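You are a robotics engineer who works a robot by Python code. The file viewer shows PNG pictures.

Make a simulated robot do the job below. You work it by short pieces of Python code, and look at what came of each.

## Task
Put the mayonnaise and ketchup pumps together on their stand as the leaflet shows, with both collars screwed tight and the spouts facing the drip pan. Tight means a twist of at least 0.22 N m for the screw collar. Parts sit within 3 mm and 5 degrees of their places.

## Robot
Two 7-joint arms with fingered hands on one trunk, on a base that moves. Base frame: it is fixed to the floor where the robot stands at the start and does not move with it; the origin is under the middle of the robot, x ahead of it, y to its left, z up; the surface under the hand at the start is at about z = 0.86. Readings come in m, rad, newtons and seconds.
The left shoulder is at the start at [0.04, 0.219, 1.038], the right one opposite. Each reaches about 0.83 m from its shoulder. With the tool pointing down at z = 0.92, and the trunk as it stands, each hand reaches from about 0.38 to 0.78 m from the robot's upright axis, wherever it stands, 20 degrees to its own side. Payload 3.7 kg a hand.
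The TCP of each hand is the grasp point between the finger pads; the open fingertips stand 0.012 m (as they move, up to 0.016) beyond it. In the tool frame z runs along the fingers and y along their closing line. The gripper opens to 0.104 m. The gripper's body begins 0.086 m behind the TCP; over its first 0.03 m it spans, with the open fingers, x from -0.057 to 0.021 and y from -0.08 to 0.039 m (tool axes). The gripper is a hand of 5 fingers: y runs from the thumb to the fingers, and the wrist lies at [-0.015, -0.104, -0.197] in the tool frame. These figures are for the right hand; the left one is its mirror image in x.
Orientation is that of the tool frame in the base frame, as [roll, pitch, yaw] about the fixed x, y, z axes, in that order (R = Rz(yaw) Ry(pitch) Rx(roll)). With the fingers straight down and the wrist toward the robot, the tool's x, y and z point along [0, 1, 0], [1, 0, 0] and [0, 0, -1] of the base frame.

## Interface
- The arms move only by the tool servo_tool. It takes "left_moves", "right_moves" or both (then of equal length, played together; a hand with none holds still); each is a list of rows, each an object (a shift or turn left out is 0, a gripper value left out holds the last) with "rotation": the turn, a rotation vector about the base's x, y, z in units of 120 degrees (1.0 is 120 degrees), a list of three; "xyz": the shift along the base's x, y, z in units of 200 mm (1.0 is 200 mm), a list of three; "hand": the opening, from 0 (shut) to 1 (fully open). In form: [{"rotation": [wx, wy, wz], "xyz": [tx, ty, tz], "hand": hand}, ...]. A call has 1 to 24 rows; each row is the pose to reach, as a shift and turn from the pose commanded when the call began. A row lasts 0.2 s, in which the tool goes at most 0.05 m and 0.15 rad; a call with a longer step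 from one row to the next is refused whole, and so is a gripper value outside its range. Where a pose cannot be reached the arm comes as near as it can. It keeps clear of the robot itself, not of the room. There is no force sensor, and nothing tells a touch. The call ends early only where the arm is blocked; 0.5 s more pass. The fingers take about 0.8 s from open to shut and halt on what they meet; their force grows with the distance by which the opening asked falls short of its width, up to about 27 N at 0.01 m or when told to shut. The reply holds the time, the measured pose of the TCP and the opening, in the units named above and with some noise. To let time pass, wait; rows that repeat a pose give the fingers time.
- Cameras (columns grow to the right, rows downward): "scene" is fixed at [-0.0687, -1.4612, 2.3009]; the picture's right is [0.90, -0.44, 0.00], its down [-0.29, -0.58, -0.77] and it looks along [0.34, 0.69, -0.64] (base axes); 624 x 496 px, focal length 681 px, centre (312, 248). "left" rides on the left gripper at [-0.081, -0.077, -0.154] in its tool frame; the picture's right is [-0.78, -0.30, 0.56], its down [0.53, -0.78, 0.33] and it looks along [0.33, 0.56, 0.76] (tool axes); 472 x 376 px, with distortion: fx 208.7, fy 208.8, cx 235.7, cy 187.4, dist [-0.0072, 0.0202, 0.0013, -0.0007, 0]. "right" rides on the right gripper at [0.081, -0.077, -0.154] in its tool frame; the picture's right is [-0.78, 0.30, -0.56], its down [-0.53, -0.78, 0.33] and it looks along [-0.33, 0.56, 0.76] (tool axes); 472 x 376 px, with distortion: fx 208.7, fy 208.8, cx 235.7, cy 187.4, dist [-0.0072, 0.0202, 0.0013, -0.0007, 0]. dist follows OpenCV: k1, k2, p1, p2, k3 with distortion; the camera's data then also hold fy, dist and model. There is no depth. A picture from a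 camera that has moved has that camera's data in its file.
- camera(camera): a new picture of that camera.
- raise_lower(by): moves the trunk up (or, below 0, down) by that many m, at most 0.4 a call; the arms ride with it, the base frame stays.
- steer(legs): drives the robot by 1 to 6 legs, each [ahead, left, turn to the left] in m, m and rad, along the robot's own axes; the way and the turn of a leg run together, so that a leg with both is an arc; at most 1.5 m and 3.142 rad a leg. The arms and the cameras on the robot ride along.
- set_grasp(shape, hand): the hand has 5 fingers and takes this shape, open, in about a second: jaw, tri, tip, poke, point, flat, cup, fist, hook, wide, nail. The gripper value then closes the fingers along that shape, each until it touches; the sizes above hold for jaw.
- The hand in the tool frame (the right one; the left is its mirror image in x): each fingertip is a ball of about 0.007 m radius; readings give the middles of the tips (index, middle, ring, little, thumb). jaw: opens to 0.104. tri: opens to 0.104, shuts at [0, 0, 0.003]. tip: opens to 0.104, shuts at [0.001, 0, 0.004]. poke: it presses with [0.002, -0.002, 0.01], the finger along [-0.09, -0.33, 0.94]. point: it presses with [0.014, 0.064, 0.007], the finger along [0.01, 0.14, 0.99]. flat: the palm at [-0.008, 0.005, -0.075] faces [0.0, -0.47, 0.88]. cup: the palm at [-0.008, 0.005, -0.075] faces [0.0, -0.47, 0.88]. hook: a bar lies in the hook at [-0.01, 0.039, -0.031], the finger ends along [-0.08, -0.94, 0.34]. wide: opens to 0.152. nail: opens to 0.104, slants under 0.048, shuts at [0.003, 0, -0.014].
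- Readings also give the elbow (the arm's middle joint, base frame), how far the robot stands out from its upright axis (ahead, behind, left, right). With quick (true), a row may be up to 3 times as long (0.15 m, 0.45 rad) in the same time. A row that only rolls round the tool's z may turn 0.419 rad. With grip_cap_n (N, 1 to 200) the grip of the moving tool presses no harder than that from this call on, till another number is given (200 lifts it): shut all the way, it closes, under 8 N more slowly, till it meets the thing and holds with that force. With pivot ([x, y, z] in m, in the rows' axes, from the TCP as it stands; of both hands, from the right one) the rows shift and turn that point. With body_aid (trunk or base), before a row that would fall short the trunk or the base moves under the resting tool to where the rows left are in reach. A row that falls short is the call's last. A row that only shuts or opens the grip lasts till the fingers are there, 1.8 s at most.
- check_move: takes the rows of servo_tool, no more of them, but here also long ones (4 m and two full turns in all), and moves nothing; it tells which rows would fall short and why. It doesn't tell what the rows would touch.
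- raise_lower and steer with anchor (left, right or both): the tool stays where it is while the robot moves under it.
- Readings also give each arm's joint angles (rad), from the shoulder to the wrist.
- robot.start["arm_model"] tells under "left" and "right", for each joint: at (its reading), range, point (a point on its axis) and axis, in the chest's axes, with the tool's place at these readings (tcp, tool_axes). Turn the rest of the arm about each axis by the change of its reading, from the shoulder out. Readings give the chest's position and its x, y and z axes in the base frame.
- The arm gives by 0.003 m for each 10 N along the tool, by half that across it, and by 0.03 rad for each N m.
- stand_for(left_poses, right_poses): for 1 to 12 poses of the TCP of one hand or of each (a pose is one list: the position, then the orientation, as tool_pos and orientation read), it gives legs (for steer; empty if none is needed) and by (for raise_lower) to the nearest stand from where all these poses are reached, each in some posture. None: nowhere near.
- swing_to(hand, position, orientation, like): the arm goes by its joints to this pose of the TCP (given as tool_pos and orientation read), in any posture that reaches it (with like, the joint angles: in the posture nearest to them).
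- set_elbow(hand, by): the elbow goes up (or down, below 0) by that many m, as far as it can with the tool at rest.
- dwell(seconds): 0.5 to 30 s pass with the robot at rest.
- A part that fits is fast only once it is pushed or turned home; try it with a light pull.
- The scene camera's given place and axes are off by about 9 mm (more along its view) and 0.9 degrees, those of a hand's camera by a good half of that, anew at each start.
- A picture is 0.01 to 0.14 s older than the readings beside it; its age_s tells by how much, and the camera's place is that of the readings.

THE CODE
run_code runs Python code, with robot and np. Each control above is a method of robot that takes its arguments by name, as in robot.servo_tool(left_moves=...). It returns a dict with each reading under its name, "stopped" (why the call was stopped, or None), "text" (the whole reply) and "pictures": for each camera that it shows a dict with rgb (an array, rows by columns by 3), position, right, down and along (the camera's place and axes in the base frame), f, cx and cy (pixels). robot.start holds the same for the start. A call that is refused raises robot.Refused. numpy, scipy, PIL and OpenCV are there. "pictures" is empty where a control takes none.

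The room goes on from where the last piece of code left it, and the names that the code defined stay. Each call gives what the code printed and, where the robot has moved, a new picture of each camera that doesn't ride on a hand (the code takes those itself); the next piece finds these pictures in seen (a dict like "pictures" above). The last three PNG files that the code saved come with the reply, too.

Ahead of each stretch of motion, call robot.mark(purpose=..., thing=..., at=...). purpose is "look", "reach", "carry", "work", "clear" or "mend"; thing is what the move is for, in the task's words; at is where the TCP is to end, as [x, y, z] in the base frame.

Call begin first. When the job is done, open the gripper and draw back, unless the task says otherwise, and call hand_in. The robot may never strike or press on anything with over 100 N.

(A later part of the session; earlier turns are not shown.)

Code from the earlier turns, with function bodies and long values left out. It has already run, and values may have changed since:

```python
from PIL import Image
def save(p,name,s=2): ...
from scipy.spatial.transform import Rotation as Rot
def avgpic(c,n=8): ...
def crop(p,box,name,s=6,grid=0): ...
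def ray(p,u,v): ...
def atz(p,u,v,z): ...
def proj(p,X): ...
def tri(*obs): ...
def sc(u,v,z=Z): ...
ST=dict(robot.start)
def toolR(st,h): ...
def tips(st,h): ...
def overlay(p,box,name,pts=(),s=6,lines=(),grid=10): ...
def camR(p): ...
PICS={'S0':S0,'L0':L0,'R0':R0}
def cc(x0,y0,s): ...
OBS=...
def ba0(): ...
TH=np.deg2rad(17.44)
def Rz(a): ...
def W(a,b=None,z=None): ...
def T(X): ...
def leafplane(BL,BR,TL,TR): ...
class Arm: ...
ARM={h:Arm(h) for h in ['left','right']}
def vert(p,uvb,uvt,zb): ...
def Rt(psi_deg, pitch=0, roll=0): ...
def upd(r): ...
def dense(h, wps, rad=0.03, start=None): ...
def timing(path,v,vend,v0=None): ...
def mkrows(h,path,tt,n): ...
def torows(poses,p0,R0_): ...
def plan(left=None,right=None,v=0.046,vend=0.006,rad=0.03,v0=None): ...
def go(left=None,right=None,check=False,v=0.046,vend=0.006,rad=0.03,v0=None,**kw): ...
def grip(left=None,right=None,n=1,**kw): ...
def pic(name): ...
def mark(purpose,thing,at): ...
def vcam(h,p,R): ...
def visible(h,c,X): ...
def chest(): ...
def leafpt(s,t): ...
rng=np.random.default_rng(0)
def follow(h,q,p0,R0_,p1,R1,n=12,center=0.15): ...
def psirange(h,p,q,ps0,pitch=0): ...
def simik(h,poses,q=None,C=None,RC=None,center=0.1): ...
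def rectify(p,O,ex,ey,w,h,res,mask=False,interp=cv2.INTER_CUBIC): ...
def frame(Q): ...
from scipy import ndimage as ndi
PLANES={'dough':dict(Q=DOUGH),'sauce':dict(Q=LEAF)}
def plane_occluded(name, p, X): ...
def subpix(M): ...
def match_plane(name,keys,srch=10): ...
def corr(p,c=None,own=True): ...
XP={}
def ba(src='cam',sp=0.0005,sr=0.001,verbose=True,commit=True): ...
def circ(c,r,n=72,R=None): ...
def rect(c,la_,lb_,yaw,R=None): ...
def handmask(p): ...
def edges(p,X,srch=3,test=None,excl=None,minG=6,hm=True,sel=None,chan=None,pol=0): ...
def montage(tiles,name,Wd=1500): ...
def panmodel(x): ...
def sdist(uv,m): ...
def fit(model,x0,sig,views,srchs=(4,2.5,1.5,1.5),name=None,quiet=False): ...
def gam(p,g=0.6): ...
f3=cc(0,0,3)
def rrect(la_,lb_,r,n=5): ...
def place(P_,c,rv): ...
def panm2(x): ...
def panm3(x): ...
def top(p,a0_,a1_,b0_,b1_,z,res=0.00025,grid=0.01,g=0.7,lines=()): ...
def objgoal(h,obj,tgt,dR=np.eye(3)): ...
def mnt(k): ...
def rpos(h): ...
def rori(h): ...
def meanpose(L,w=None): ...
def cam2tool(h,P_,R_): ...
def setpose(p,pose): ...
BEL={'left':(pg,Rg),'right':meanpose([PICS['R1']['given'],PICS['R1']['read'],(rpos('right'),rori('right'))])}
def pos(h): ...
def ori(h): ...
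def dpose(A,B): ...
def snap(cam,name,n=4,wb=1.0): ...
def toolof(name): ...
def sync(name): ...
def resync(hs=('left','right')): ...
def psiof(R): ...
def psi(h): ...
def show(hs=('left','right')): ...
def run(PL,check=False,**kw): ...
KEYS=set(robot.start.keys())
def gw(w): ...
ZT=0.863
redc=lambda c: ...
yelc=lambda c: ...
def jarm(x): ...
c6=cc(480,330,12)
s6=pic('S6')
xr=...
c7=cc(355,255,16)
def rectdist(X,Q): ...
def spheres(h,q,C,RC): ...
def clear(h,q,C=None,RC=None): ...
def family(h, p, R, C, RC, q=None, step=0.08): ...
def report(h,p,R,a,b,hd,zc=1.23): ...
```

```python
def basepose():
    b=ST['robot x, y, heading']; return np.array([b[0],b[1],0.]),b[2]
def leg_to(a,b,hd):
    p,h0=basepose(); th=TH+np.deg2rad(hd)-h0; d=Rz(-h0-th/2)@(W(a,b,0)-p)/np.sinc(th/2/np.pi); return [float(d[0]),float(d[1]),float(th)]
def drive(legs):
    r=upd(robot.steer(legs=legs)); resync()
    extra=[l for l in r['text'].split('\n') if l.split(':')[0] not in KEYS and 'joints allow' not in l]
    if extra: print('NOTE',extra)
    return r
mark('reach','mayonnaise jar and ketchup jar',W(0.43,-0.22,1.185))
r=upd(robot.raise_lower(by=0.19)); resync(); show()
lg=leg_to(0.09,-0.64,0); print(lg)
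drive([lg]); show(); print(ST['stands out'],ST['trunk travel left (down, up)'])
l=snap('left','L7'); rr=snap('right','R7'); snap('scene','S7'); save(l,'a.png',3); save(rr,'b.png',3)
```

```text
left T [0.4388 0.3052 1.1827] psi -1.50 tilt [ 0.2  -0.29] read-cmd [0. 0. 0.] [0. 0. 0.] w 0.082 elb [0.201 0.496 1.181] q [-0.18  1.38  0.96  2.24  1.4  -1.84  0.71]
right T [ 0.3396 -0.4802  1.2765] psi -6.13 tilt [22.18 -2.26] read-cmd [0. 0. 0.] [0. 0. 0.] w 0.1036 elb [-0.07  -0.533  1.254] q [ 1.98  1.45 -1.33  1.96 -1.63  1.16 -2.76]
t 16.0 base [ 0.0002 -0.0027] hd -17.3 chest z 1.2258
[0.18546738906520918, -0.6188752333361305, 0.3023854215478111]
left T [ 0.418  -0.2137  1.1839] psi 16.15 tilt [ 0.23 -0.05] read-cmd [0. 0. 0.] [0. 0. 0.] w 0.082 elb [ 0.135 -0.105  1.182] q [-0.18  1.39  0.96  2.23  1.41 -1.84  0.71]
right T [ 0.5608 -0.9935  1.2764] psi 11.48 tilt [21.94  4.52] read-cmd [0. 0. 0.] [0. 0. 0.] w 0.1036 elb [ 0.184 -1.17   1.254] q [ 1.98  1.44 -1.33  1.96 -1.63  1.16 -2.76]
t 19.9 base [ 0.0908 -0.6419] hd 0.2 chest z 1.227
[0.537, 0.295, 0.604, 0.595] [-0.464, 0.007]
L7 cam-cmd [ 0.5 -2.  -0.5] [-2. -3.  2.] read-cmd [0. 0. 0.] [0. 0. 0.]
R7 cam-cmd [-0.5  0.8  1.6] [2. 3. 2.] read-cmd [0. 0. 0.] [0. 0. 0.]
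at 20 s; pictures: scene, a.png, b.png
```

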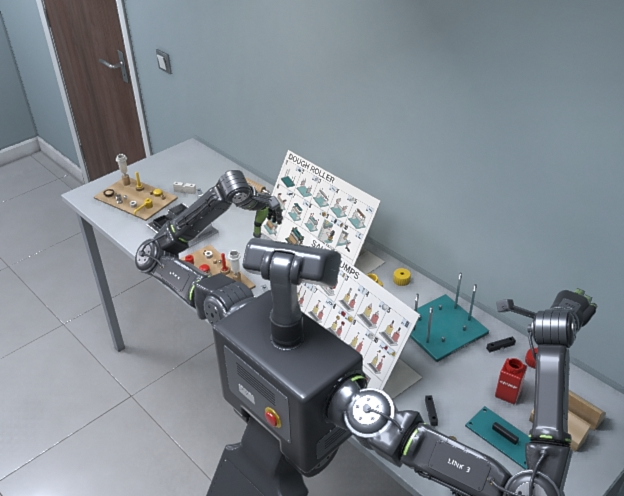

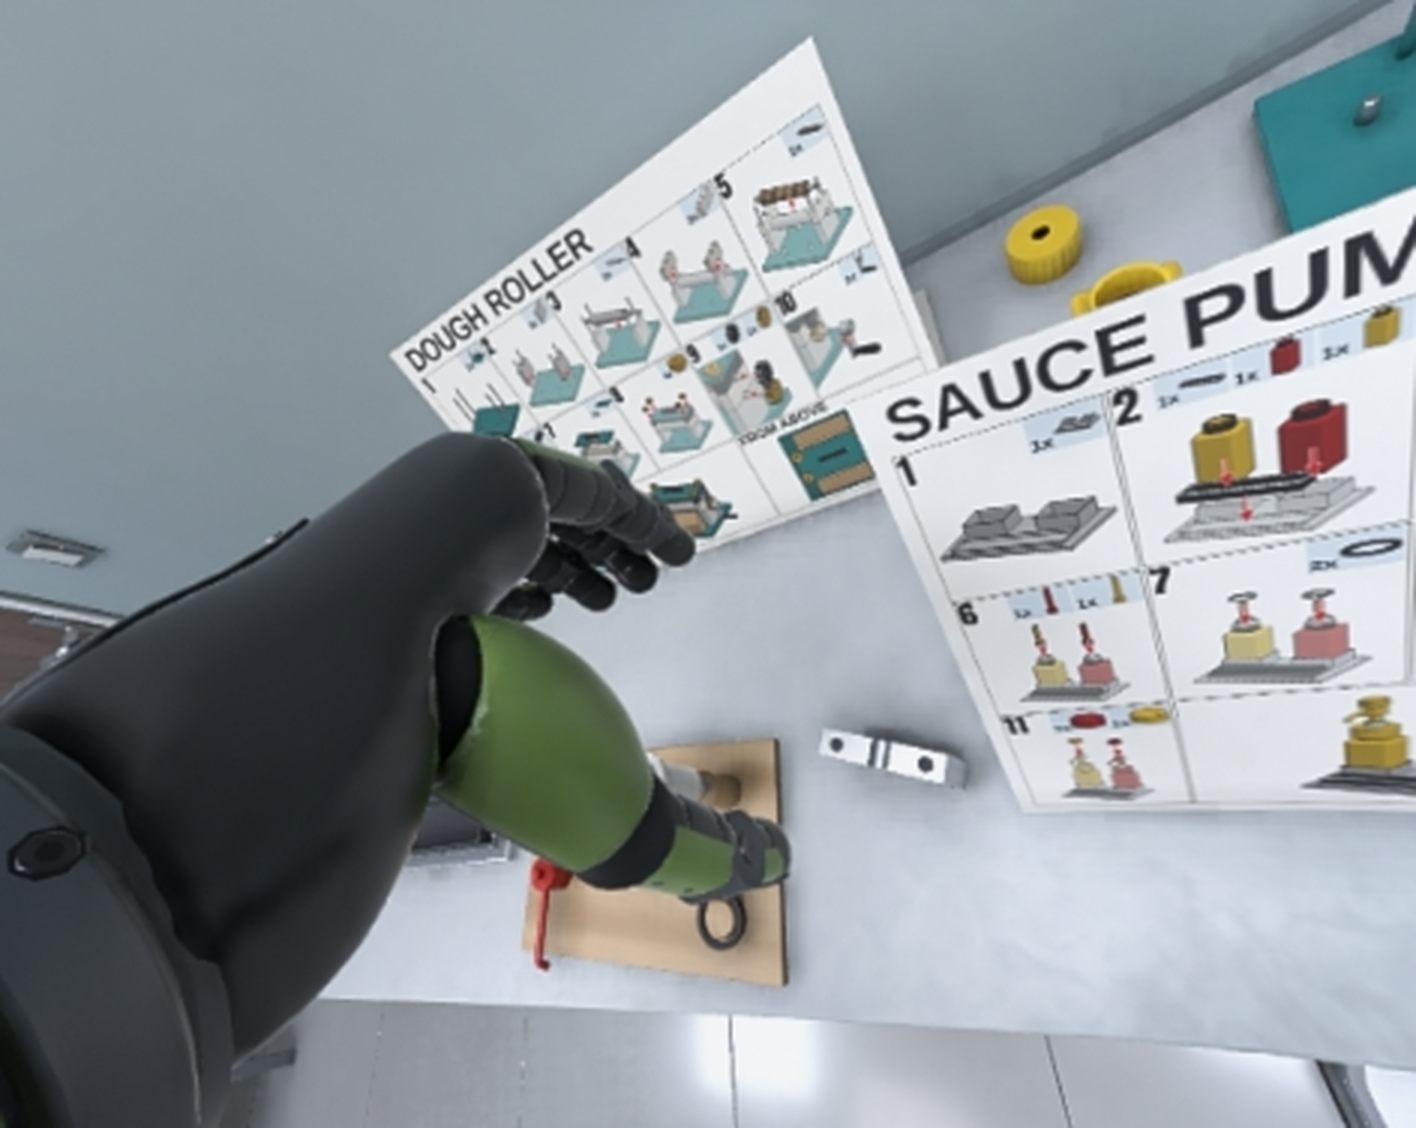

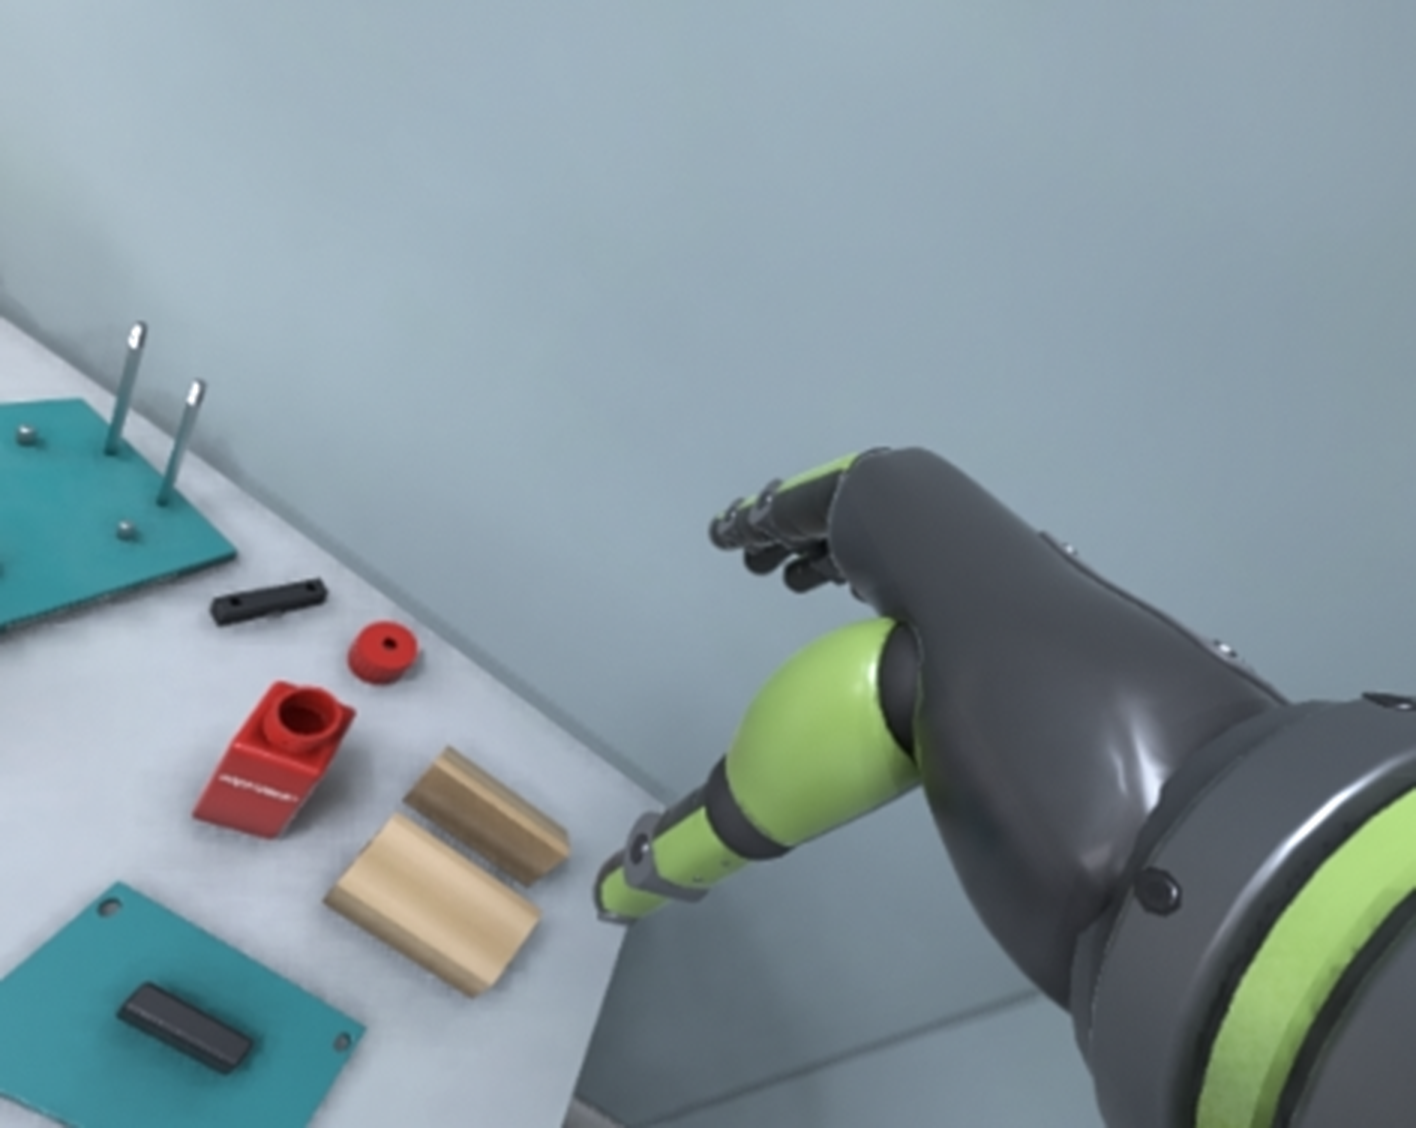

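```python
OBS['rcollar']={'S6':c6(682,292),'R7':f3(390,643)}
OBS['ycollar']={'S6':c7(755,297),'L7':f3(1040.5,233),'R0':(287,137.3)}
OBS['bar1']={'S6':c6(148,178),'R7':f3(235,602)}; OBS['bar2']={'S6':c6(368,108),'R7':f3(311,588)}
cs=cc(350,240,5); OBS['tealc']={'S6':cs(694,455),'R7':f3(237,551)}; OBS['tealb']={'S6':cs(479,271),'R7':f3(81,398),'L7':None}; del OBS['tealb']['L7']
OBS['tealh']={'S6':cs(674,849),'R7':f3(110,906)}; OBS['tealh2']={'S6':cs(946,1041),'R7':f3(342,1041)}
for n,uv in {'standFR':(1075,746),'standFL':(660,946),'standBR':(880,461),'pkR_BR':(839,473),'pkR_BL':(735,546),'rring':(1236,496.5),'rpeg2':(1177,528),'rboardBL':(1033,512),'rboardFL':(1357,965),'yring':(450,981),'rball':(1393,388),'yball':(386,1008)}.items(): OBS[n]['L6']=f3(*uv)
match_plane('dough',['L0','L1','L2','L6','L7','R0','R1','S1']); match_plane('sauce',['R0','R1','S0','L7']); ba('cam',sp=0.0007,sr=0.0014)
print(T(PLANES['sauce']['Q']),T(XP['rcollar']),T(XP['ycollar']))
xr=fit(jarm,xr,[.01,.01,.2,.003,.01,.003,.01],[(pic(k),'s',dict(chan=redc,pol=1)) for k in('S6','R7')]+[(pic(k),'hole',dict(pol=-1,chan=lambda c:c[...,0])) for k in('S6','R7')],srchs=(2,1.5,1.5),name='a.png')
C,RC=chest(); pY=W(0.651,-0.392,1.175); RY=Rt(85)
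F=family('left',pY,RY,C,RC,np.array([1.9,0.3,-2.5,1.2,1.7,-1.4,2.3]))
for q in F[::4]: print(np.round(q,2),T(C+RC@ARM['left'].fk(q)[2][3]))
```

```text
dough Counter({'R0': 91, 'S1': 83, 'L7': 65, 'L0': 43, 'L1': 31, 'L2': 15, 'L6': 3})
sauce Counter({'S0': 74, 'R1': 73, 'L7': 44})
cam obs rms 0.47 pose chi2 8.4 n 54 cost 180.3
scene [ 0.0237 -0.0101  0.0126  0.0024  0.0014  0.0037] +- [0.0016 0.0014 0.0019 0.003  0.0032 0.0028]
left [-0.0003  0.0038  0.0002  0.0023  0.0009  0.0026] +- [0.0019 0.0018 0.0017 0.0009 0.0008 0.0011]
right [ 0.0035  0.0024  0.0099  0.0026 -0.0011 -0.0059] +- [0.0026 0.002  0.0017 0.0011 0.0011 0.0012]
   L0 [ 0.4  0.4  0.7  0.2 -0.   0.4]
   L1 [ 0.1 -0.2 -0.4  0.1 -0.2  0.7]
   L2 [ 0.2 -0.9  0.  -0.4  0.2 -0.7]
   L4 [-0.4  0.2  0.   0.3  0.4  0.4]
   L6 [-0.3 -0.3 -0.5 -0.3  0.3 -0.4]
   L7 [-0.1  0.9  0.2  0.2 -0.6 -0.2]
   R0 [ 0.1  0.6  0.2  0.4 -0.1  0.2]
   R1 [ 0.2 -0.5  0.3 -0.3 -0.  -0.4]
   R7 [-0.1 -0.1 -0.1 -0.   0.1 -0. ]
[[ 0.3888 -0.2411  0.8653]
 [ 0.3541 -0.6639  0.8651]
 [ 0.501  -0.6762  1.1203]
 [ 0.5358 -0.2534  1.1205]] [ 0.8166 -0.8595  0.8872] [ 0.8122 -0.3788  0.8894]
fit [ 0.6633 -0.872   0.2669  0.0538  0.095   0.0189  0.1172] 
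 +- [0.0003 0.0001 0.0068 0.0003 0.001  0.0002 0.0005]
   [('S6', 's', 104, 0.22), ('R7', 's', 160, 0.11), ('S6', 'hole', 35, 0.18), ('R7', 'hole', 53, 0.21)]
[ 2.32  0.23 -2.48  1.23  1.93 -1.62  2.06] [ 0.3716 -0.3609  1.4274]
[ 2.23  0.32 -2.28  1.23  1.76 -1.75  2.1 ] [ 0.3817 -0.3367  1.4048]
[ 2.13  0.38 -2.07  1.23  1.6  -1.88  2.11] [ 0.3921 -0.3188  1.3784]
at 20 s; pictures: a.png
```

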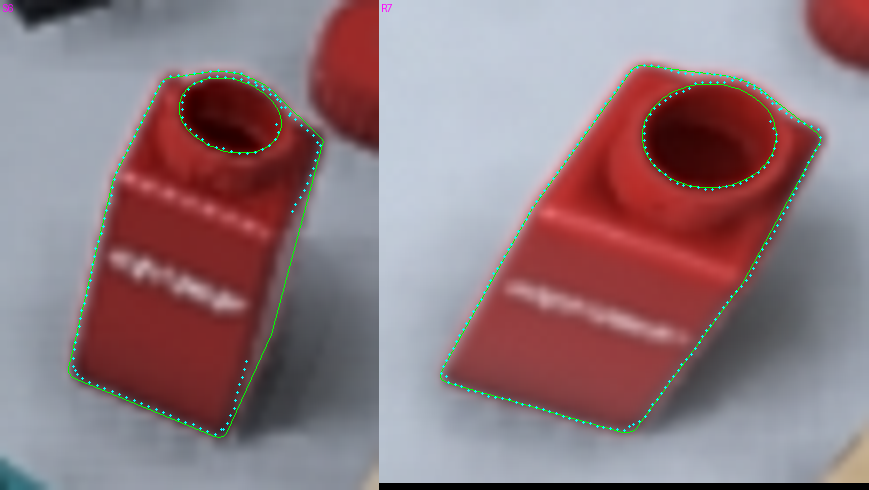

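```python
q0=np.array(ST['left_joint angles']); qY=F[3]
for t in np.linspace(0,1,11):
    q=q0+t*(qY-q0); p,R,Ps,_=ARM['left'].fk(q); print(round(t,1),T(C+RC@p),np.round(T(RC@R[:,2]),2),T(C+RC@Ps[3]),clear('left',q))
Lw=[(W(0.55,-0.31,1.185),Rt(50),0.9),(pY,RY),(W(0.651,-0.392,1.07),None)]
Rw=[(W(0.655,-0.875,1.13),Rt(15.3),0.9),(W(0.6633,-0.872,1.04),None)]
r=go(left=Lw,right=Rw,check=True); print(r['text'])
```

```text
0.0 [ 0.418  -0.2173  1.1846] [ 0.  0. -1.] [ 0.135  -0.1069  1.1844] (np.float64(0.086), 'fing')
0.1 [ 0.4372 -0.2376  1.1447] [-0.07 -0.28 -0.96] [ 0.1526 -0.1147  1.1487] (np.float64(0.04), 'fing')
0.2 [ 0.4635 -0.2784  1.113 ] [-0.16 -0.5  -0.85] [ 0.1855 -0.1274  1.1207] (np.float64(-0.01), 'fing')
0.3 [ 0.491  -0.3347  1.0926] [-0.27 -0.63 -0.72] [ 0.2299 -0.1451  1.1059] (np.float64(-0.013), 'fing')
0.4 [ 0.5135 -0.3982  1.0819] [-0.39 -0.68 -0.62] [ 0.28   -0.1672  1.1083] (np.float64(-0.025), 'hand')
0.5 [ 0.5285 -0.4581  1.0758] [-0.48 -0.65 -0.58] [ 0.3292 -0.1931  1.1292] (np.float64(-0.01), 'hand')
0.6 [ 0.5392 -0.5028  1.0695] [-0.54 -0.58 -0.61] [ 0.3711 -0.2215  1.1674] (np.float64(-0.015), 'thumb')
0.7 [ 0.5536 -0.522   1.0639] [-0.53 -0.49 -0.69] [ 0.4001 -0.2515  1.2198] (np.float64(0.005), 'thumb')
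0.8 [ 0.5794 -0.5091  1.0683] [-0.44 -0.37 -0.82] [ 0.4122 -0.2821  1.2815] (np.float64(0.032), 'thumb')
0.9 [ 0.6163 -0.4635  1.0995] [-0.26 -0.21 -0.94] [ 0.4054 -0.3125  1.3471] (np.float64(0.06), 'fing')
1.0 [ 0.651 -0.392  1.175] [ 0. -0. -1.] [ 0.3791 -0.3422  1.4109] (np.float64(0.085), 'fing')
14 rows: left hand would fall short: row 9, 10, 11, 12, 13, 14 (row 9: joint 1, 2, 6 at its end (1 is at the shoulder); short by 0.003 m and 0.017 rad; another posture of the arm reaches the last pose; with body_aid the robot looks for a place from which the rows are in reach)
left fingertips at the last pose, as now bent (base frame): [[0.734, -0.133, 1.066], [0.717, -0.137, 1.066], [0.7, -0.14, 1.07], [0.685, -0.142, 1.085], [0.749, -0.23, 1.067]]
right fingertips at the last pose, as now bent (base frame): [[0.94, -0.599, 1.037], [0.95, -0.613, 1.036], [0.959, -0.627, 1.04], [0.966, -0.641, 1.059], [0.845, -0.667, 1.038]]
left hand would fall short: row 9, 10, 11, 12, 13, 14 (row 9: joint 1, 2, 6 at its end (1 is at the shoulder); short by 0.003 m and 0.017 rad; another posture of the arm reaches the last pose; with body_aid the robot looks for a place from which the rows are in reach)
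left fingertips at the last pose, as now bent (base frame): [[0.734, -0.133, 1.066], [0.717, -0.137, 1.066], [0.7, -0.14, 1.07], [0.685, -0.142, 1.085], [0.749, -0.23, 1.067]]
right fingertips at the last pose, as now bent (base frame): [[0.94, -0.599, 1.037], [0.95, -0.613, 1.036], [0.959, -0.627, 1.04], [0.966, -0.641, 1.059], [0.845, -0.667, 1.038]]
at 20 s; pictures: scene
```

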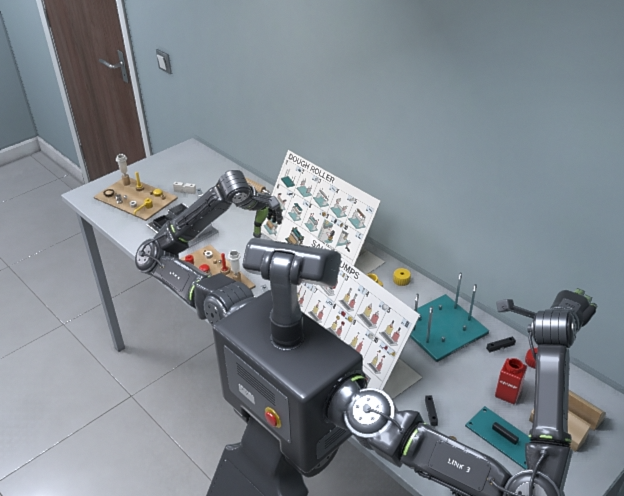

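```python
F0=family('left',pos('left'),ori('left'),C,RC,q0)
for q in F0[::5]: print(np.round(q,2),T(C+RC@ARM['left'].fk(q)[2][3]))
def jpath(h,qa,qb,n=13):
    o=[]
    for t in np.linspace(0,1,n):
        q=qa+t*(qb-qa); p,R,Ps,_=ARM[h].fk(q); o.append((*T(C+RC@p),clear(h,q,C,RC)[0]))
    return np.array(o)
res_=[]
for a,b,z,ps in[(0.45,-0.25,1.2,30),(0.5,-0.28,1.22,45),(0.55,-0.3,1.22,55),(0.5,-0.25,1.25,50),(0.6,-0.35,1.22,70),(0.42,-0.21,1.19,16)]:
    Fx=family('left',W(a,b,z),Rt(ps),C,RC,np.array([2.1,0.8,-2.,1.6,1.7,-1.7,1.5]))
    for q in Fx[::4]:
        if q[0]<0.9: continue
        o=jpath('left',q0,q); print((a,b,z,ps),np.round(q,1),'minz %.3f clear %.3f'%(o[:,2].min(),o[:,3].min()),'b',o[:,1].min().round(2),o[:,1].max().round(2))
```

```text
[ 0.18  1.3   0.68  2.23  1.34 -1.96  0.67] [ 0.1595 -0.1128  1.1585]
[-0.12  1.37  0.91  2.23  1.39 -1.86  0.69] [ 0.1376 -0.1079  1.1782]
[-0.41  1.4   1.16  2.23  1.42 -1.79  0.7 ] [ 0.1239 -0.1061  1.192 ]
[-0.71  1.41  1.43  2.23  1.45 -1.74  0.71] [ 0.1136 -0.1054  1.2033]
[-1.    1.41  1.69  2.23  1.47 -1.69  0.72] [ 0.1046 -0.1054  1.214 ]
(0.45, -0.25, 1.2, 30) [ 2.9  1.5 -2.3  2.2  1.4 -1.8  1.1] minz 1.184 clear 0.059 b -0.28 -0.22
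(0.45, -0.25, 1.2, 30) [ 2.7  1.5 -2.   2.2  1.4 -1.8  1.1] minz 1.184 clear 0.060 b -0.28 -0.22
(0.45, -0.25, 1.2, 30) [ 2.5  1.5 -1.8  2.2  1.4 -1.8  1.1] minz 1.184 clear 0.061 b -0.27 -0.22
(0.45, -0.25, 1.2, 30) [ 2.2  1.5 -1.6  2.2  1.4 -1.8  1.1] minz 1.184 clear 0.062 b -0.27 -0.22
(0.45, -0.25, 1.2, 30) [ 2.   1.5 -1.3  2.2  1.4 -1.8  1.1] minz 1.184 clear 0.063 b -0.26 -0.22
(0.45, -0.25, 1.2, 30) [ 1.8  1.5 -1.1  2.2  1.4 -1.9  1.1] minz 1.184 clear 0.063 b -0.26 -0.22
(0.45, -0.25, 1.2, 30) [ 1.6  1.5 -0.9  2.2  1.4 -1.9  1.1] minz 1.184 clear 0.064 b -0.26 -0.22
(0.45, -0.25, 1.2, 30) [ 1.4  1.4 -0.7  2.2  1.3 -1.9  1.1] minz 1.184 clear 0.065 b -0.25 -0.22
(0.5, -0.28, 1.22, 45) [ 2.9  1.  -2.5  2.1  1.6 -1.6  1.5] minz 1.164 clear 0.013 b -0.39 -0.22
(0.5, -0.28, 1.22, 45) [ 2.7  1.1 -2.3  2.1  1.5 -1.7  1.5] minz 1.167 clear 0.020 b -0.36 -0.22
(0.5, -0.28, 1.22, 45) [ 2.5  1.2 -2.   2.1  1.4 -1.8  1.5] minz 1.169 clear 0.026 b -0.33 -0.22
(0.5, -0.28, 1.22, 45) [ 2.4  1.2 -1.8  2.1  1.4 -1.9  1.5] minz 1.169 clear 0.031 b -0.32 -0.22
(0.5, -0.28, 1.22, 45) [ 2.2  1.2 -1.6  2.1  1.3 -2.   1.5] minz 1.170 clear 0.032 b -0.3 -0.22
(0.55, -0.3, 1.22, 55) [ 2.7  0.8 -2.5  1.9  1.6 -1.5  1.7] minz 1.145 clear -0.014 b -0.45 -0.22
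(0.55, -0.3, 1.22, 55) [ 2.6  0.9 -2.3  1.9  1.5 -1.6  1.7] minz 1.148 clear -0.010 b -0.41 -0.22
(0.55, -0.3, 1.22, 55) [ 2.5  0.9 -2.1  1.9  1.5 -1.8  1.7] minz 1.150 clear -0.008 b -0.37 -0.22
(0.55, -0.3, 1.22, 55) [ 2.3  1.  -1.8  1.9  1.4 -1.9  1.7] minz 1.151 clear -0.006 b -0.35 -0.22
(0.5, -0.25, 1.25, 50) [ 2.9  1.  -2.4  1.9  1.6 -1.7  1.5] minz 1.167 clear 0.019 b -0.36 -0.22
(0.5, -0.25, 1.25, 50) [ 2.7  1.1 -2.2  1.9  1.5 -1.8  1.4] minz 1.170 clear 0.026 b -0.33 -0.22
(0.5, -0.25, 1.25, 50) [ 2.5  1.2 -2.   1.9  1.4 -1.9  1.4] minz 1.172 clear 0.035 b -0.31 -0.22
(0.6, -0.35, 1.22, 70) [ 2.6  0.5 -2.5  1.6  1.8 -1.5  1.9] minz 1.117 clear -0.012 b -0.51 -0.22
(0.6, -0.35, 1.22, 70) [ 2.5  0.6 -2.3  1.6  1.7 -1.7  1.9] minz 1.123 clear -0.012 b -0.47 -0.22
(0.6, -0.35, 1.22, 70) [ 2.3  0.6 -2.1  1.6  1.6 -1.8  1.9] minz 1.124 clear -0.013 b -0.44 -0.22
(0.6, -0.35, 1.22, 70) [ 2.2  0.7 -1.9  1.6  1.4 -2.   1.9] minz 1.124 clear -0.012 b -0.41 -0.22
(0.42, -0.21, 1.19, 16) [ 2.9  1.7 -2.1  2.2  1.4 -1.8  0.7] minz 1.185 clear 0.079 b -0.24 -0.2
(0.42, -0.21, 1.19, 16) [ 2.7  1.7 -1.9  2.2  1.4 -1.8  0.7] minz 1.185 clear 0.078 b -0.24 -0.21
(0.42, -0.21, 1.19, 16) [ 2.4  1.7 -1.7  2.2  1.5 -1.7  0.7] minz 1.185 clear 0.077 b -0.24 -0.21
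(0.42, -0.21, 1.19, 16) [ 2.2  1.7 -1.5  2.2  1.5 -1.7  0.7] minz 1.185 clear 0.076 b -0.24 -0.21
(0.42, -0.21, 1.19, 16) [ 1.9  1.7 -1.3  2.2  1.5 -1.7  0.7] minz 1.185 clear 0.076 b -0.24 -0.21
(0.42, -0.21, 1.19, 16) [ 1.7  1.7 -1.1  2.2  1.5 -1.6  0.7] minz 1.185 clear 0.075 b -0.24 -0.21
(0.42, -0.21, 1.19, 16) [ 1.5  1.8 -0.9  2.2  1.5 -1.6  0.7] minz 1.185 clear 0.074 b -0.25 -0.21
(0.42, -0.21, 1.19, 16) [ 1.2  1.8 -0.7  2.2  1.6 -1.5  0.7] minz 1.185 clear 0.073 b -0.25 -0.21
(0.42, -0.21, 1.19, 16) [ 1.   1.9 -0.5  2.2  1.6 -1.4  0.7] minz 1.185 clear 0.071 b -0.25 -0.21
at 20 s; pictures: none, as the robot has not moved
```

```python
def swing(h,p,R,like):
    r=upd(robot.swing_to(hand=h,position=[float(x) for x in p],orientation=[float(x) for x in Rot.from_matrix(R).as_euler('xyz')],like=[float(x) for x in like])); BEL[h]=(np.array(p),R)
    extra=[l for l in r['text'].split('\n') if l.split(':')[0] not in KEYS and 'joints allow' not in l]
    if extra: print('NOTE',extra)
mark('reach','mayonnaise jar and ketchup jar',W(0.651,-0.392,1.07))
swing('left',W(0.455,-0.253,1.2),Rt(31),[2.15,1.48,-1.5,2.2,1.4,-1.83,1.12]); show(['left'])
Lw=[(W(0.56,-0.32,1.19),Rt(58),0.9),(W(0.648,-0.39,1.17),Rt(85)),(W(0.651,-0.392,1.09),None)]
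r=go(left=Lw,right=Rw,check=True)
if r['ok']:
    go(left=Lw,right=Rw); show()
    print(clear('left',np.array(ST['left_joint angles'])))
    l=snap('left','L8'); rr=snap('right','R8'); snap('scene','S8'); save(l,'a.png',2); save(rr,'b.png',2)
```

```text
left T [ 0.4555 -0.2538  1.2005] psi 30.93 tilt [-0.29  0.09] read-cmd [ 0.5 -0.8  0.5] [ 2.  5. -1.] w 0.0821 elb [ 0.18  -0.108  1.256] q [ 2.12  1.45 -1.45  2.2   1.39 -1.86  1.16]
t 25.2 base [ 0.0909 -0.6419] hd 0.2 chest z 1.2231
11 rows: in reach
left T [ 0.6476 -0.3921  1.0892] psi 84.74 tilt [-0.1   0.22] read-cmd [-3.4 -0.1 -0.8] [ 4.  2. -5.] w 0.0918 elb [ 0.405 -0.304  1.339] q [ 1.99  0.43 -2.06  1.36  1.52 -1.79  2.26]
right T [ 0.663  -0.8754  1.0408] psi 15.57 tilt [-0.09  0.21] read-cmd [-0.3 -3.4  0.8] [4. 2. 5.] w 0.0931 elb [ 0.337 -1.101  1.239] q [ 1.63  0.94 -1.61  1.69 -1.87  1.01 -2.56]
t 28.0 base [ 0.0909 -0.6419] hd 0.2 chest z 1.226
(np.float64(0.068), 'fing')
L8 cam-cmd [-1.  -2.2  0.6] [ 4.  1. -1.] read-cmd [-3.4 -0.1 -0.8] [ 4.  2. -5.]
R8 cam-cmd [-1.3 -2.3  1.5] [4. 1. 3.] read-cmd [-0.3 -3.4  0.8] [4. 2. 5.]
at 28 s; pictures: scene, a.png, b.png
```

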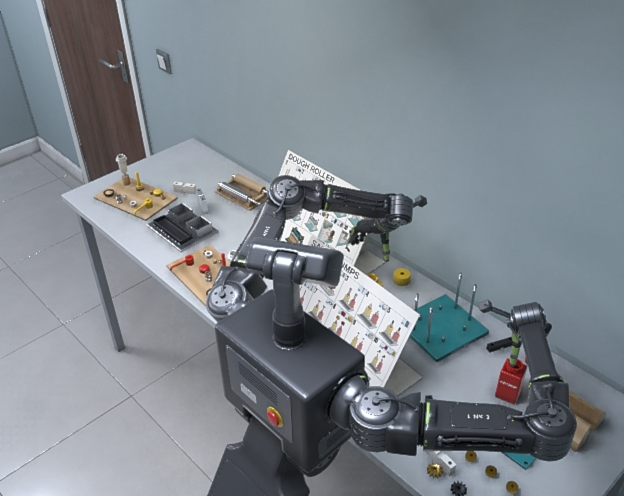

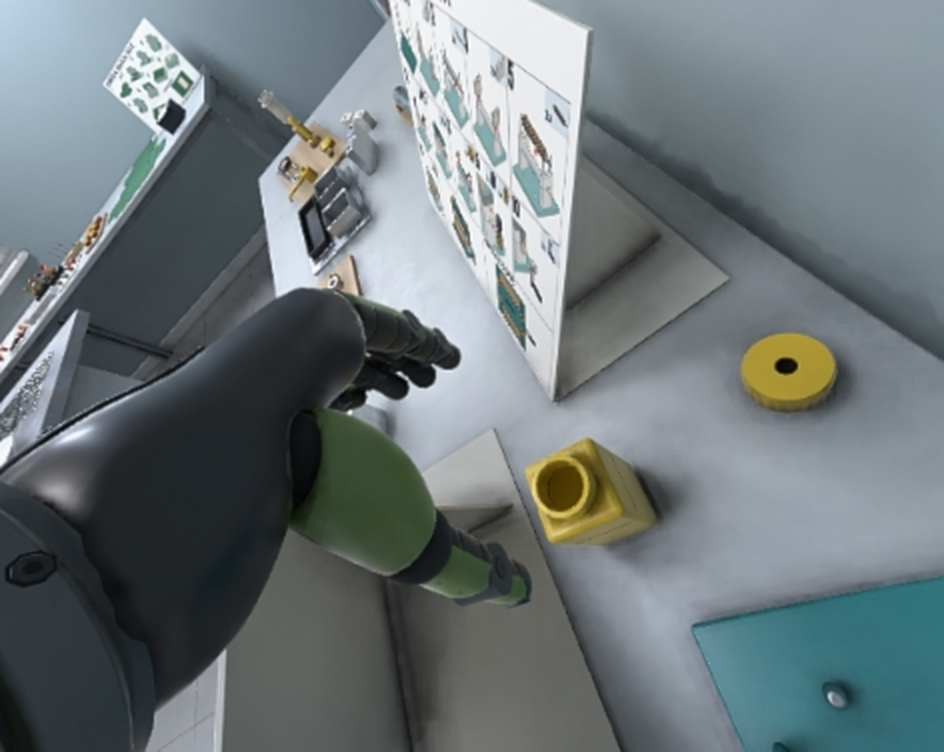

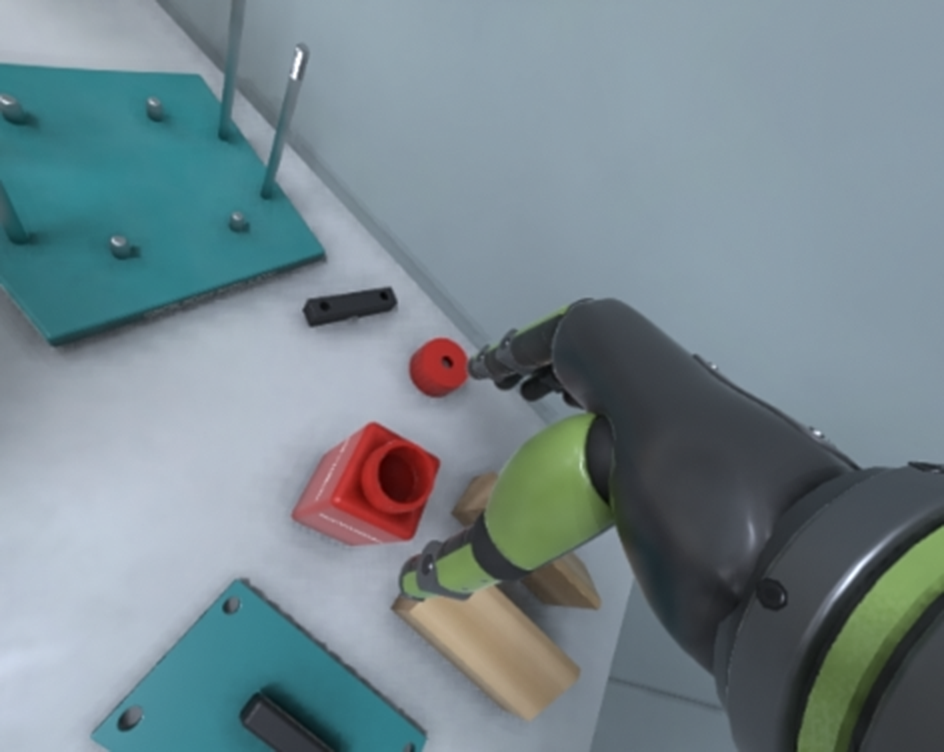

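```python
f2=cc(0,0,2)
def blob(p,uv,r=6,dark=True,chan=None,th=0.5):
    # centroid of a small dark (or bright) spot near uv
    u,v=np.round(uv).astype(int); a=p['rgb'][v-r:v+r+1,u-r:u+r+1].astype(float); g=a.mean(2) if chan is None else chan(a)
    g=ndi.zoom(g,(8*2*r+1)/(2*r+1),order=3); g=-g if dark else g
    c=g[len(g)//4:-len(g)//4,len(g)//4:-len(g)//4].max(); bg=np.median(np.r_[g[0],g[-1],g[:,0],g[:,-1]]); lab,n=ndi.label(g>bg+th*(c-bg))
    k=lab[len(g)//4:-len(g)//4,len(g)//4:-len(g)//4].ravel()[g[len(g)//4:-len(g)//4,len(g)//4:-len(g)//4].argmax()]; y,x=ndi.center_of_mass(lab==k); return (u-r+x/8,v-r+y/8)
for k in('L8','R8'):
    for n,X in XP.items():
        ok,uv=visible(PICS[k]['cam'],pic(k),X)
        if ok[0]: print(k,n,uv[0]*2)
OBS['ycollar']['L8']=blob(PICS['L8'],f2(787,366),9); OBS['ycollar']['L7']=blob(PICS['L7'],OBS['ycollar']['L7'],5)
OBS['rcollar']['R8']=blob(PICS['R8'],f2(447,362),5,chan=redc); OBS['rcollar']['R7']=blob(PICS['R7'],OBS['rcollar']['R7'],4,chan=redc)
OBS['tealc']['R8']=f2(327,256);OBS['tealb']['R8']=f2(199,73);OBS['tealh']['R8']=f2(232,605);OBS['bar1']['R8']=f2(325,306);OBS['bar2']['R8']=f2(384,295)
OBS['teall']={'L7':f3(1254,102),'L8':f2(692,625)}; OBS['dTR']={'L7':f3(811,37),'L8':f2(588,29),'R0':f3(1016,195),'R1':f3(499,39)}
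OBS['dfoot']={'L8':f2(729,277),'S6':c7(488,115)}; OBS['sfoot']={'L8':f2(494,429),'R0':f3(758,595)}
match_plane('dough',['L0','L1','L2','L6','L7','L8','R0','R1','S1']); ba('cam',sp=0.0007,sr=0.0014)
for n in['ycollar','rcollar','teall','dTR','dfoot','sfoot','tealc','tealh']: print(n,T(XP[n]),[ (k,np.round(proj(pic(k),XP[n])-uv,1).tolist()) for k,uv in OBS[n].items()])
def jarm(x):
    a,b,yaw,w,hb,rn,hn,z0,rh=x; Q=rrect(w,w,0.004); B=place(np.r_[Q,Q+[0,0,hb]],W(a,b,z0),[0,0,yaw]); N=circ(W(a,b,z0+hn),rn)
    return {'s':np.r_[B,N],'body':B,'hole':circ(W(a,b,z0+hn),rh)}
sgj=[.01,.01,.2,.003,.01,.002,.01,0.003,0.003]
xr=fit(jarm,np.r_[xr[:7],ZT,0.016],sgj,[(pic(k),'s',dict(chan=redc,pol=1)) for k in('R7','R8')]+[(pic(k),'hole',dict(pol=-1,chan=lambda c:c[...,0])) for k in('R7','R8')],srchs=(2.5,1.5,1.5),name='a.png')
xy=fit(jarm,np.r_[0.651,-0.392,-0.08,xr[3:]],[.01,.01,.3,.0005,.001,.001,.0005,.001,.0005],[(pic('L8'),'s',dict(chan=yelc,pol=1)),(pic('L8'),'hole',dict(pol=-1,chan=lambda c:c[...,0]))],srchs=(5,4,2.5,1.5,1.5),name='b.png')
```

```text
L8 rpiston [305.1288 305.489 ]
L8 g1 [447.2385 223.6157]
L8 g2 [461.4731 195.3942]
L8 dBL [429.9918 198.0147]
L8 rboardFL [289.7503 308.978 ]
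L8 standFR [313.4012 273.2237]
L8 standFL [298.8101 217.6273]
L8 rring [331.3555 280.9531]
L8 rspout [298.5672 296.3481]
L8 ycyl [261.629   93.2233]
L8 yring [294.8139 176.1689]
L8 yball [294.12   164.3023]
L8 standBR [370.6671 214.2889]
L8 pkR_BR [349.8204 203.4241]
L8 pkR_BL [342.1363 186.996 ]
L8 pkR_FL [317.4763 211.5141]
L8 pkR_FR [327.3932 228.8181]
L8 recFR [314.1907 263.011 ]
L8 recFL [301.0943 215.5633]
L8 rboardBL [350.211  253.1674]
L8 rpeg2 [331.4345 275.1058]
L8 ycollar [784.9656 364.2717]
R8 rcollar [447.8592 359.2561]
R8 bar1 [325.2604 304.6373]
R8 bar2 [386.1775 296.7698]
R8 tealc [324.7107 248.8273]
R8 tealb [199.705   72.7459]
R8 tealh [234.0202 603.5468]
dough Counter({'R0': 88, 'S1': 84, 'L7': 63, 'L0': 42, 'L1': 30, 'L2': 16, 'L8': 16, 'L6': 3})
cam obs rms 1.61 pose chi2 9.4 n 66 cost 191.5
scene [ 0.0239 -0.0098  0.013   0.0017  0.0021  0.0035] +- [0.0014 0.0013 0.0014 0.0028 0.0028 0.0026]
left [0.0004 0.0038 0.0009 0.0026 0.001  0.0021] +- [0.0015 0.0014 0.0014 0.0008 0.0007 0.001 ]
right [ 0.0028  0.0023  0.0101  0.0031 -0.0009 -0.0063] +- [0.0021 0.0017 0.0015 0.001  0.001  0.0011]
   L0 [ 0.3  0.3  0.7  0.1 -0.1  0.4]
   L1 [ 0.1  0.1 -0.4  0.1 -0.2  0.6]
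   L2 [ 0.2 -0.8  0.  -0.4  0.2 -0.8]
   L4 [-0.4  0.1 -0.   0.2  0.4  0.5]
   L6 [-0.3 -0.4 -0.6 -0.3  0.3 -0.4]
   L7 [-0.5  0.8 -0.   0.2 -0.4 -0.3]
   L8 [ 0.6  0.   0.4  0.2 -0.2 -0. ]
   R0 [0.  0.6 0.4 0.4 0.  0.3]
   R1 [ 0.  -0.4  0.3 -0.4 -0.  -0.4]
   R7 [-0.3 -0.6 -0.  -0.2  0.1 -0.2]
   R8 [ 0.3  0.4 -0.3  0.3 -0.1  0.1]
ycollar [ 0.8125 -0.3795  0.8889] [('S6', [0.1, 0.0]), ('L7', [0.1, -0.2]), ('R0', [-0.3, -0.3]), ('L8', [-0.1, 0.1])]
rcollar [ 0.8128 -0.8605  0.8888] [('S6', [-0.2, 0.3]), ('R7', [-0.0, 0.0]), ('R8', [0.3, -0.2])]
teall [ 0.6786 -0.4843  1.0089] [('L7', [27.6, 0.0]), ('L8', [0.0, -0.0])]
dTR [ 0.801  -0.2829  1.1253] [('L7', [-0.4, -0.2]), ('L8', [-0.0, 0.2]), ('R0', [-0.1, -0.2]), ('R1', [0.1, 0.2])]
dfoot [ 0.8438 -0.2812  0.8603] [('L8', [0.2, 0.1]), ('S6', [-0.6, -0.3])]
sfoot [ 0.5789 -0.2623  0.8613] [('L8', [-0.1, 0.2]), ('R0', [-0.1, -0.2])]
tealc [ 0.7949 -0.7188  0.8922] [('S6', [0.8, -0.3]), ('R7', [-0.1, 0.6]), ('R8', [-0.2, -0.2])]
tealh [ 0.5702 -0.8634  0.8694] [('S6', [-0.1, 0.0]), ('R7', [-0.2, -0.1]), ('R8', [0.2, 0.0])]
fit [ 0.662  -0.8722  0.272   0.0547  0.0955  0.0192  0.1167  0.8635  0.016 ] 
 +- [0.0002 0.0001 0.0047 0.0002 0.0008 0.0002 0.0006 0.0007 0.0001]
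   [('R7', 's', 161, 0.19), ('R8', 's', 207, 0.17), ('R7', 'hole', 52, 0.29), ('R8', 'hole', 82, 0.09)]
fit [ 0.6478 -0.3917 -0.1445  0.055   0.097   0.0199  0.1165  0.864   0.0162] 
 +- [0.0003 0.0003 0.0063 0.0003 0.0006 0.0003 0.0004 0.0009 0.0001]
   [('L8', 's', 187, 0.12), ('L8', 'hole', 77, 0.07)]
at 28 s; pictures: a.png, b.png
```

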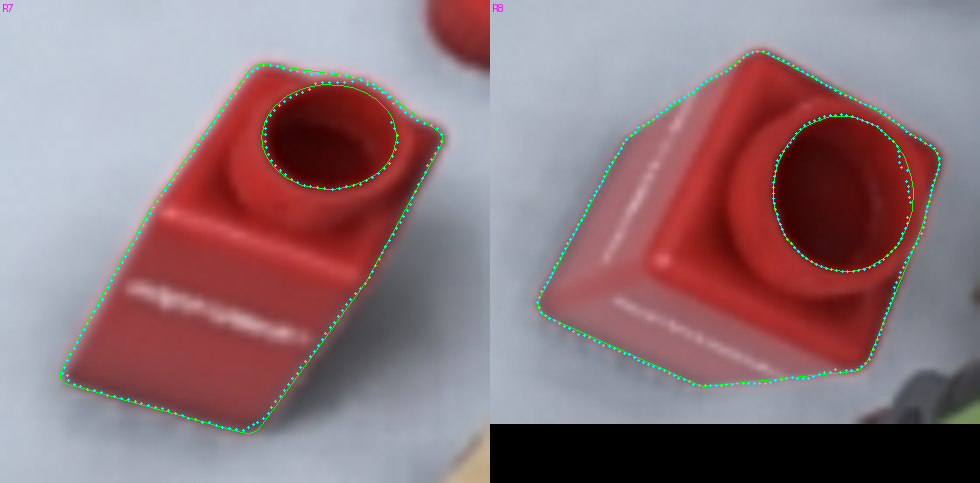

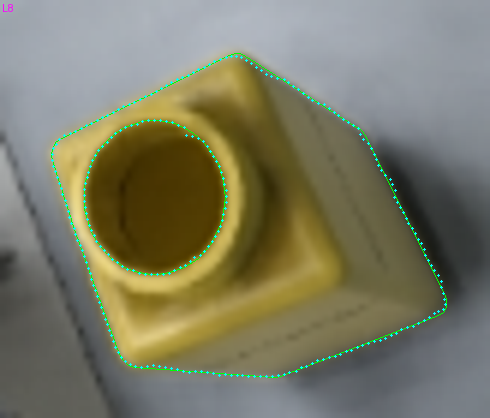

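```python
del OBS['teall'],XP['teall']
sync('L8');sync('R8')
RL=Rt(np.rad2deg(xy[2])+90);RR=Rt(np.rad2deg(xr[2]))
gL=W(xy[0],xy[1],0.949)-0.007*RL[:,0]; gR=W(xr[0],xr[1],0.949)+0.007*RR[:,0]
mark('reach','mayonnaise jar and ketchup jar',gL)
go(left=[(gL+[0,0,0.09],RL,0.82),(gL+[0,0,0.045],None)],right=[(gR+[0,0,0.06],RR,0.82),(gR+[0,0,0.045],None)],vend=0.02); show()
q=np.array(ST['left_joint angles']); c=clear('left',q); o=simik('left',[(gL+[0,0,z],RL) for z in(0.03,0.015,0)],center=0); c2=clear('left',o[-1][0]); print(c,c2)
if c2[0]>0.02:
    go(left=[(gL,RL,0.75)],right=[(gR,RR,0.75)],v=0.02,vend=0.005); show(); print(clear('left',np.array(ST['left_joint angles'])))
    snap('left','L9');snap('right','R9')
    grip(left=0,right=0,grip_cap_n=18); show(); print(ST['left_fingertips'],ST['right_fingertips'])
    snap('left','L10');snap('right','R10')
    montage([Image.fromarray(PICS[k]['rgb']).crop((130,120,350,330)).resize((660,630),Image.BICUBIC) for k in('L9','R9','L10','R10')],'a.png')
```

```text
left T [ 0.6551 -0.3933  0.995 ] psi 82.16 tilt [-0.01 -0.09] read-cmd [ 0.4 -0.6  1. ] [-2.  0.  8.] w 0.0845 elb [ 0.422 -0.306  1.299] q [ 1.84  0.42 -2.13  1.37  1.43 -1.62  2.33]
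right T [ 0.6591 -0.8655  0.9926] psi 15.57 tilt [-0.09  0.21] read-cmd [-1.  -0.  -1.4] [ 4.  2. -0.] w 0.0841 elb [ 0.34  -1.102  1.219] q [ 1.54  0.93 -1.64  1.71 -1.98  0.93 -2.48]
t 30.0 base [ 0.0909 -0.6419] hd 0.2 chest z 1.2268
(np.float64(0.061), 'fing') (np.float64(0.035), 'fore')
left T [ 0.655  -0.3915  0.9486] psi 82.16 tilt [-0.01 -0.09] read-cmd [ 0.3  1.2 -0.4] [-2.  0.  8.] w 0.0791 elb [ 0.426 -0.313  1.266] q [ 1.74  0.41 -2.14  1.34  1.38 -1.57  2.37]
right T [ 0.6595 -0.8651  0.9473] psi 15.57 tilt [-0.03  0.23] read-cmd [-0.6  0.4 -1.7] [ 4.  1. -0.] w 0.0771 elb [ 0.34  -1.098  1.202] q [ 1.45  0.91 -1.66  1.68 -2.07  0.85 -2.45]
t 31.1 base [ 0.0909 -0.6419] hd 0.2 chest z 1.2268
(np.float64(0.035), 'fore')
L9 cam-cmd [ 1.3 -0.1  0.8] [-2. -1.  9.] read-cmd [ 0.3  1.2 -0.4] [-2.  0.  8.]
R9 cam-cmd [ 0.2 -0.1 -0.7] [ 3. -1. -1.] read-cmd [-0.6  0.4 -1.7] [ 4.  1. -0.]
left T [ 0.6551 -0.3913  0.9487] psi 82.16 tilt [-0.01 -0.09] read-cmd [ 0.4  1.4 -0.3] [-2.  0.  8.] w 0.0483 elb [ 0.426 -0.313  1.266] q [ 1.74  0.41 -2.14  1.34  1.38 -1.57  2.37]
right T [ 0.66   -0.8651  0.947 ] psi 15.57 tilt [-0.09  0.21] read-cmd [-0.2  0.4 -2. ] [ 4.  2. -0.] w 0.0487 elb [ 0.34  -1.098  1.202] q [ 1.45  0.91 -1.66  1.68 -2.07  0.85 -2.45]
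t 33.9 base [ 0.0909 -0.6419] hd 0.2 chest z 1.2268
[[-0.0059, 0.0277, 0.0045], [0.0108, 0.0267, 0.0039], [0.0279, 0.0274, 0.0004], [0.0435, 0.0222, -0.0112], [-0.0007, -0.0379, 0.0041]] [[0.0064, 0.032, 0.0043], [-0.011, 0.0317, 0.0037], [-0.0281, 0.0318, -0.0004], [-0.0432, 0.0272, -0.0117], [0.001, -0.0336, 0.0023]]
L10 cam-cmd [ 1.5 -0.1  1. ] [-2. -1.  9.] read-cmd [ 0.4  1.4 -0.3] [-2.  0.  8.]
R10 cam-cmd [ 0.7  0.1 -0.9] [ 3. -0. -1.] read-cmd [-0.2  0.4 -2. ] [ 4.  2. -0.]
at 34 s; pictures: scene, a.png
```

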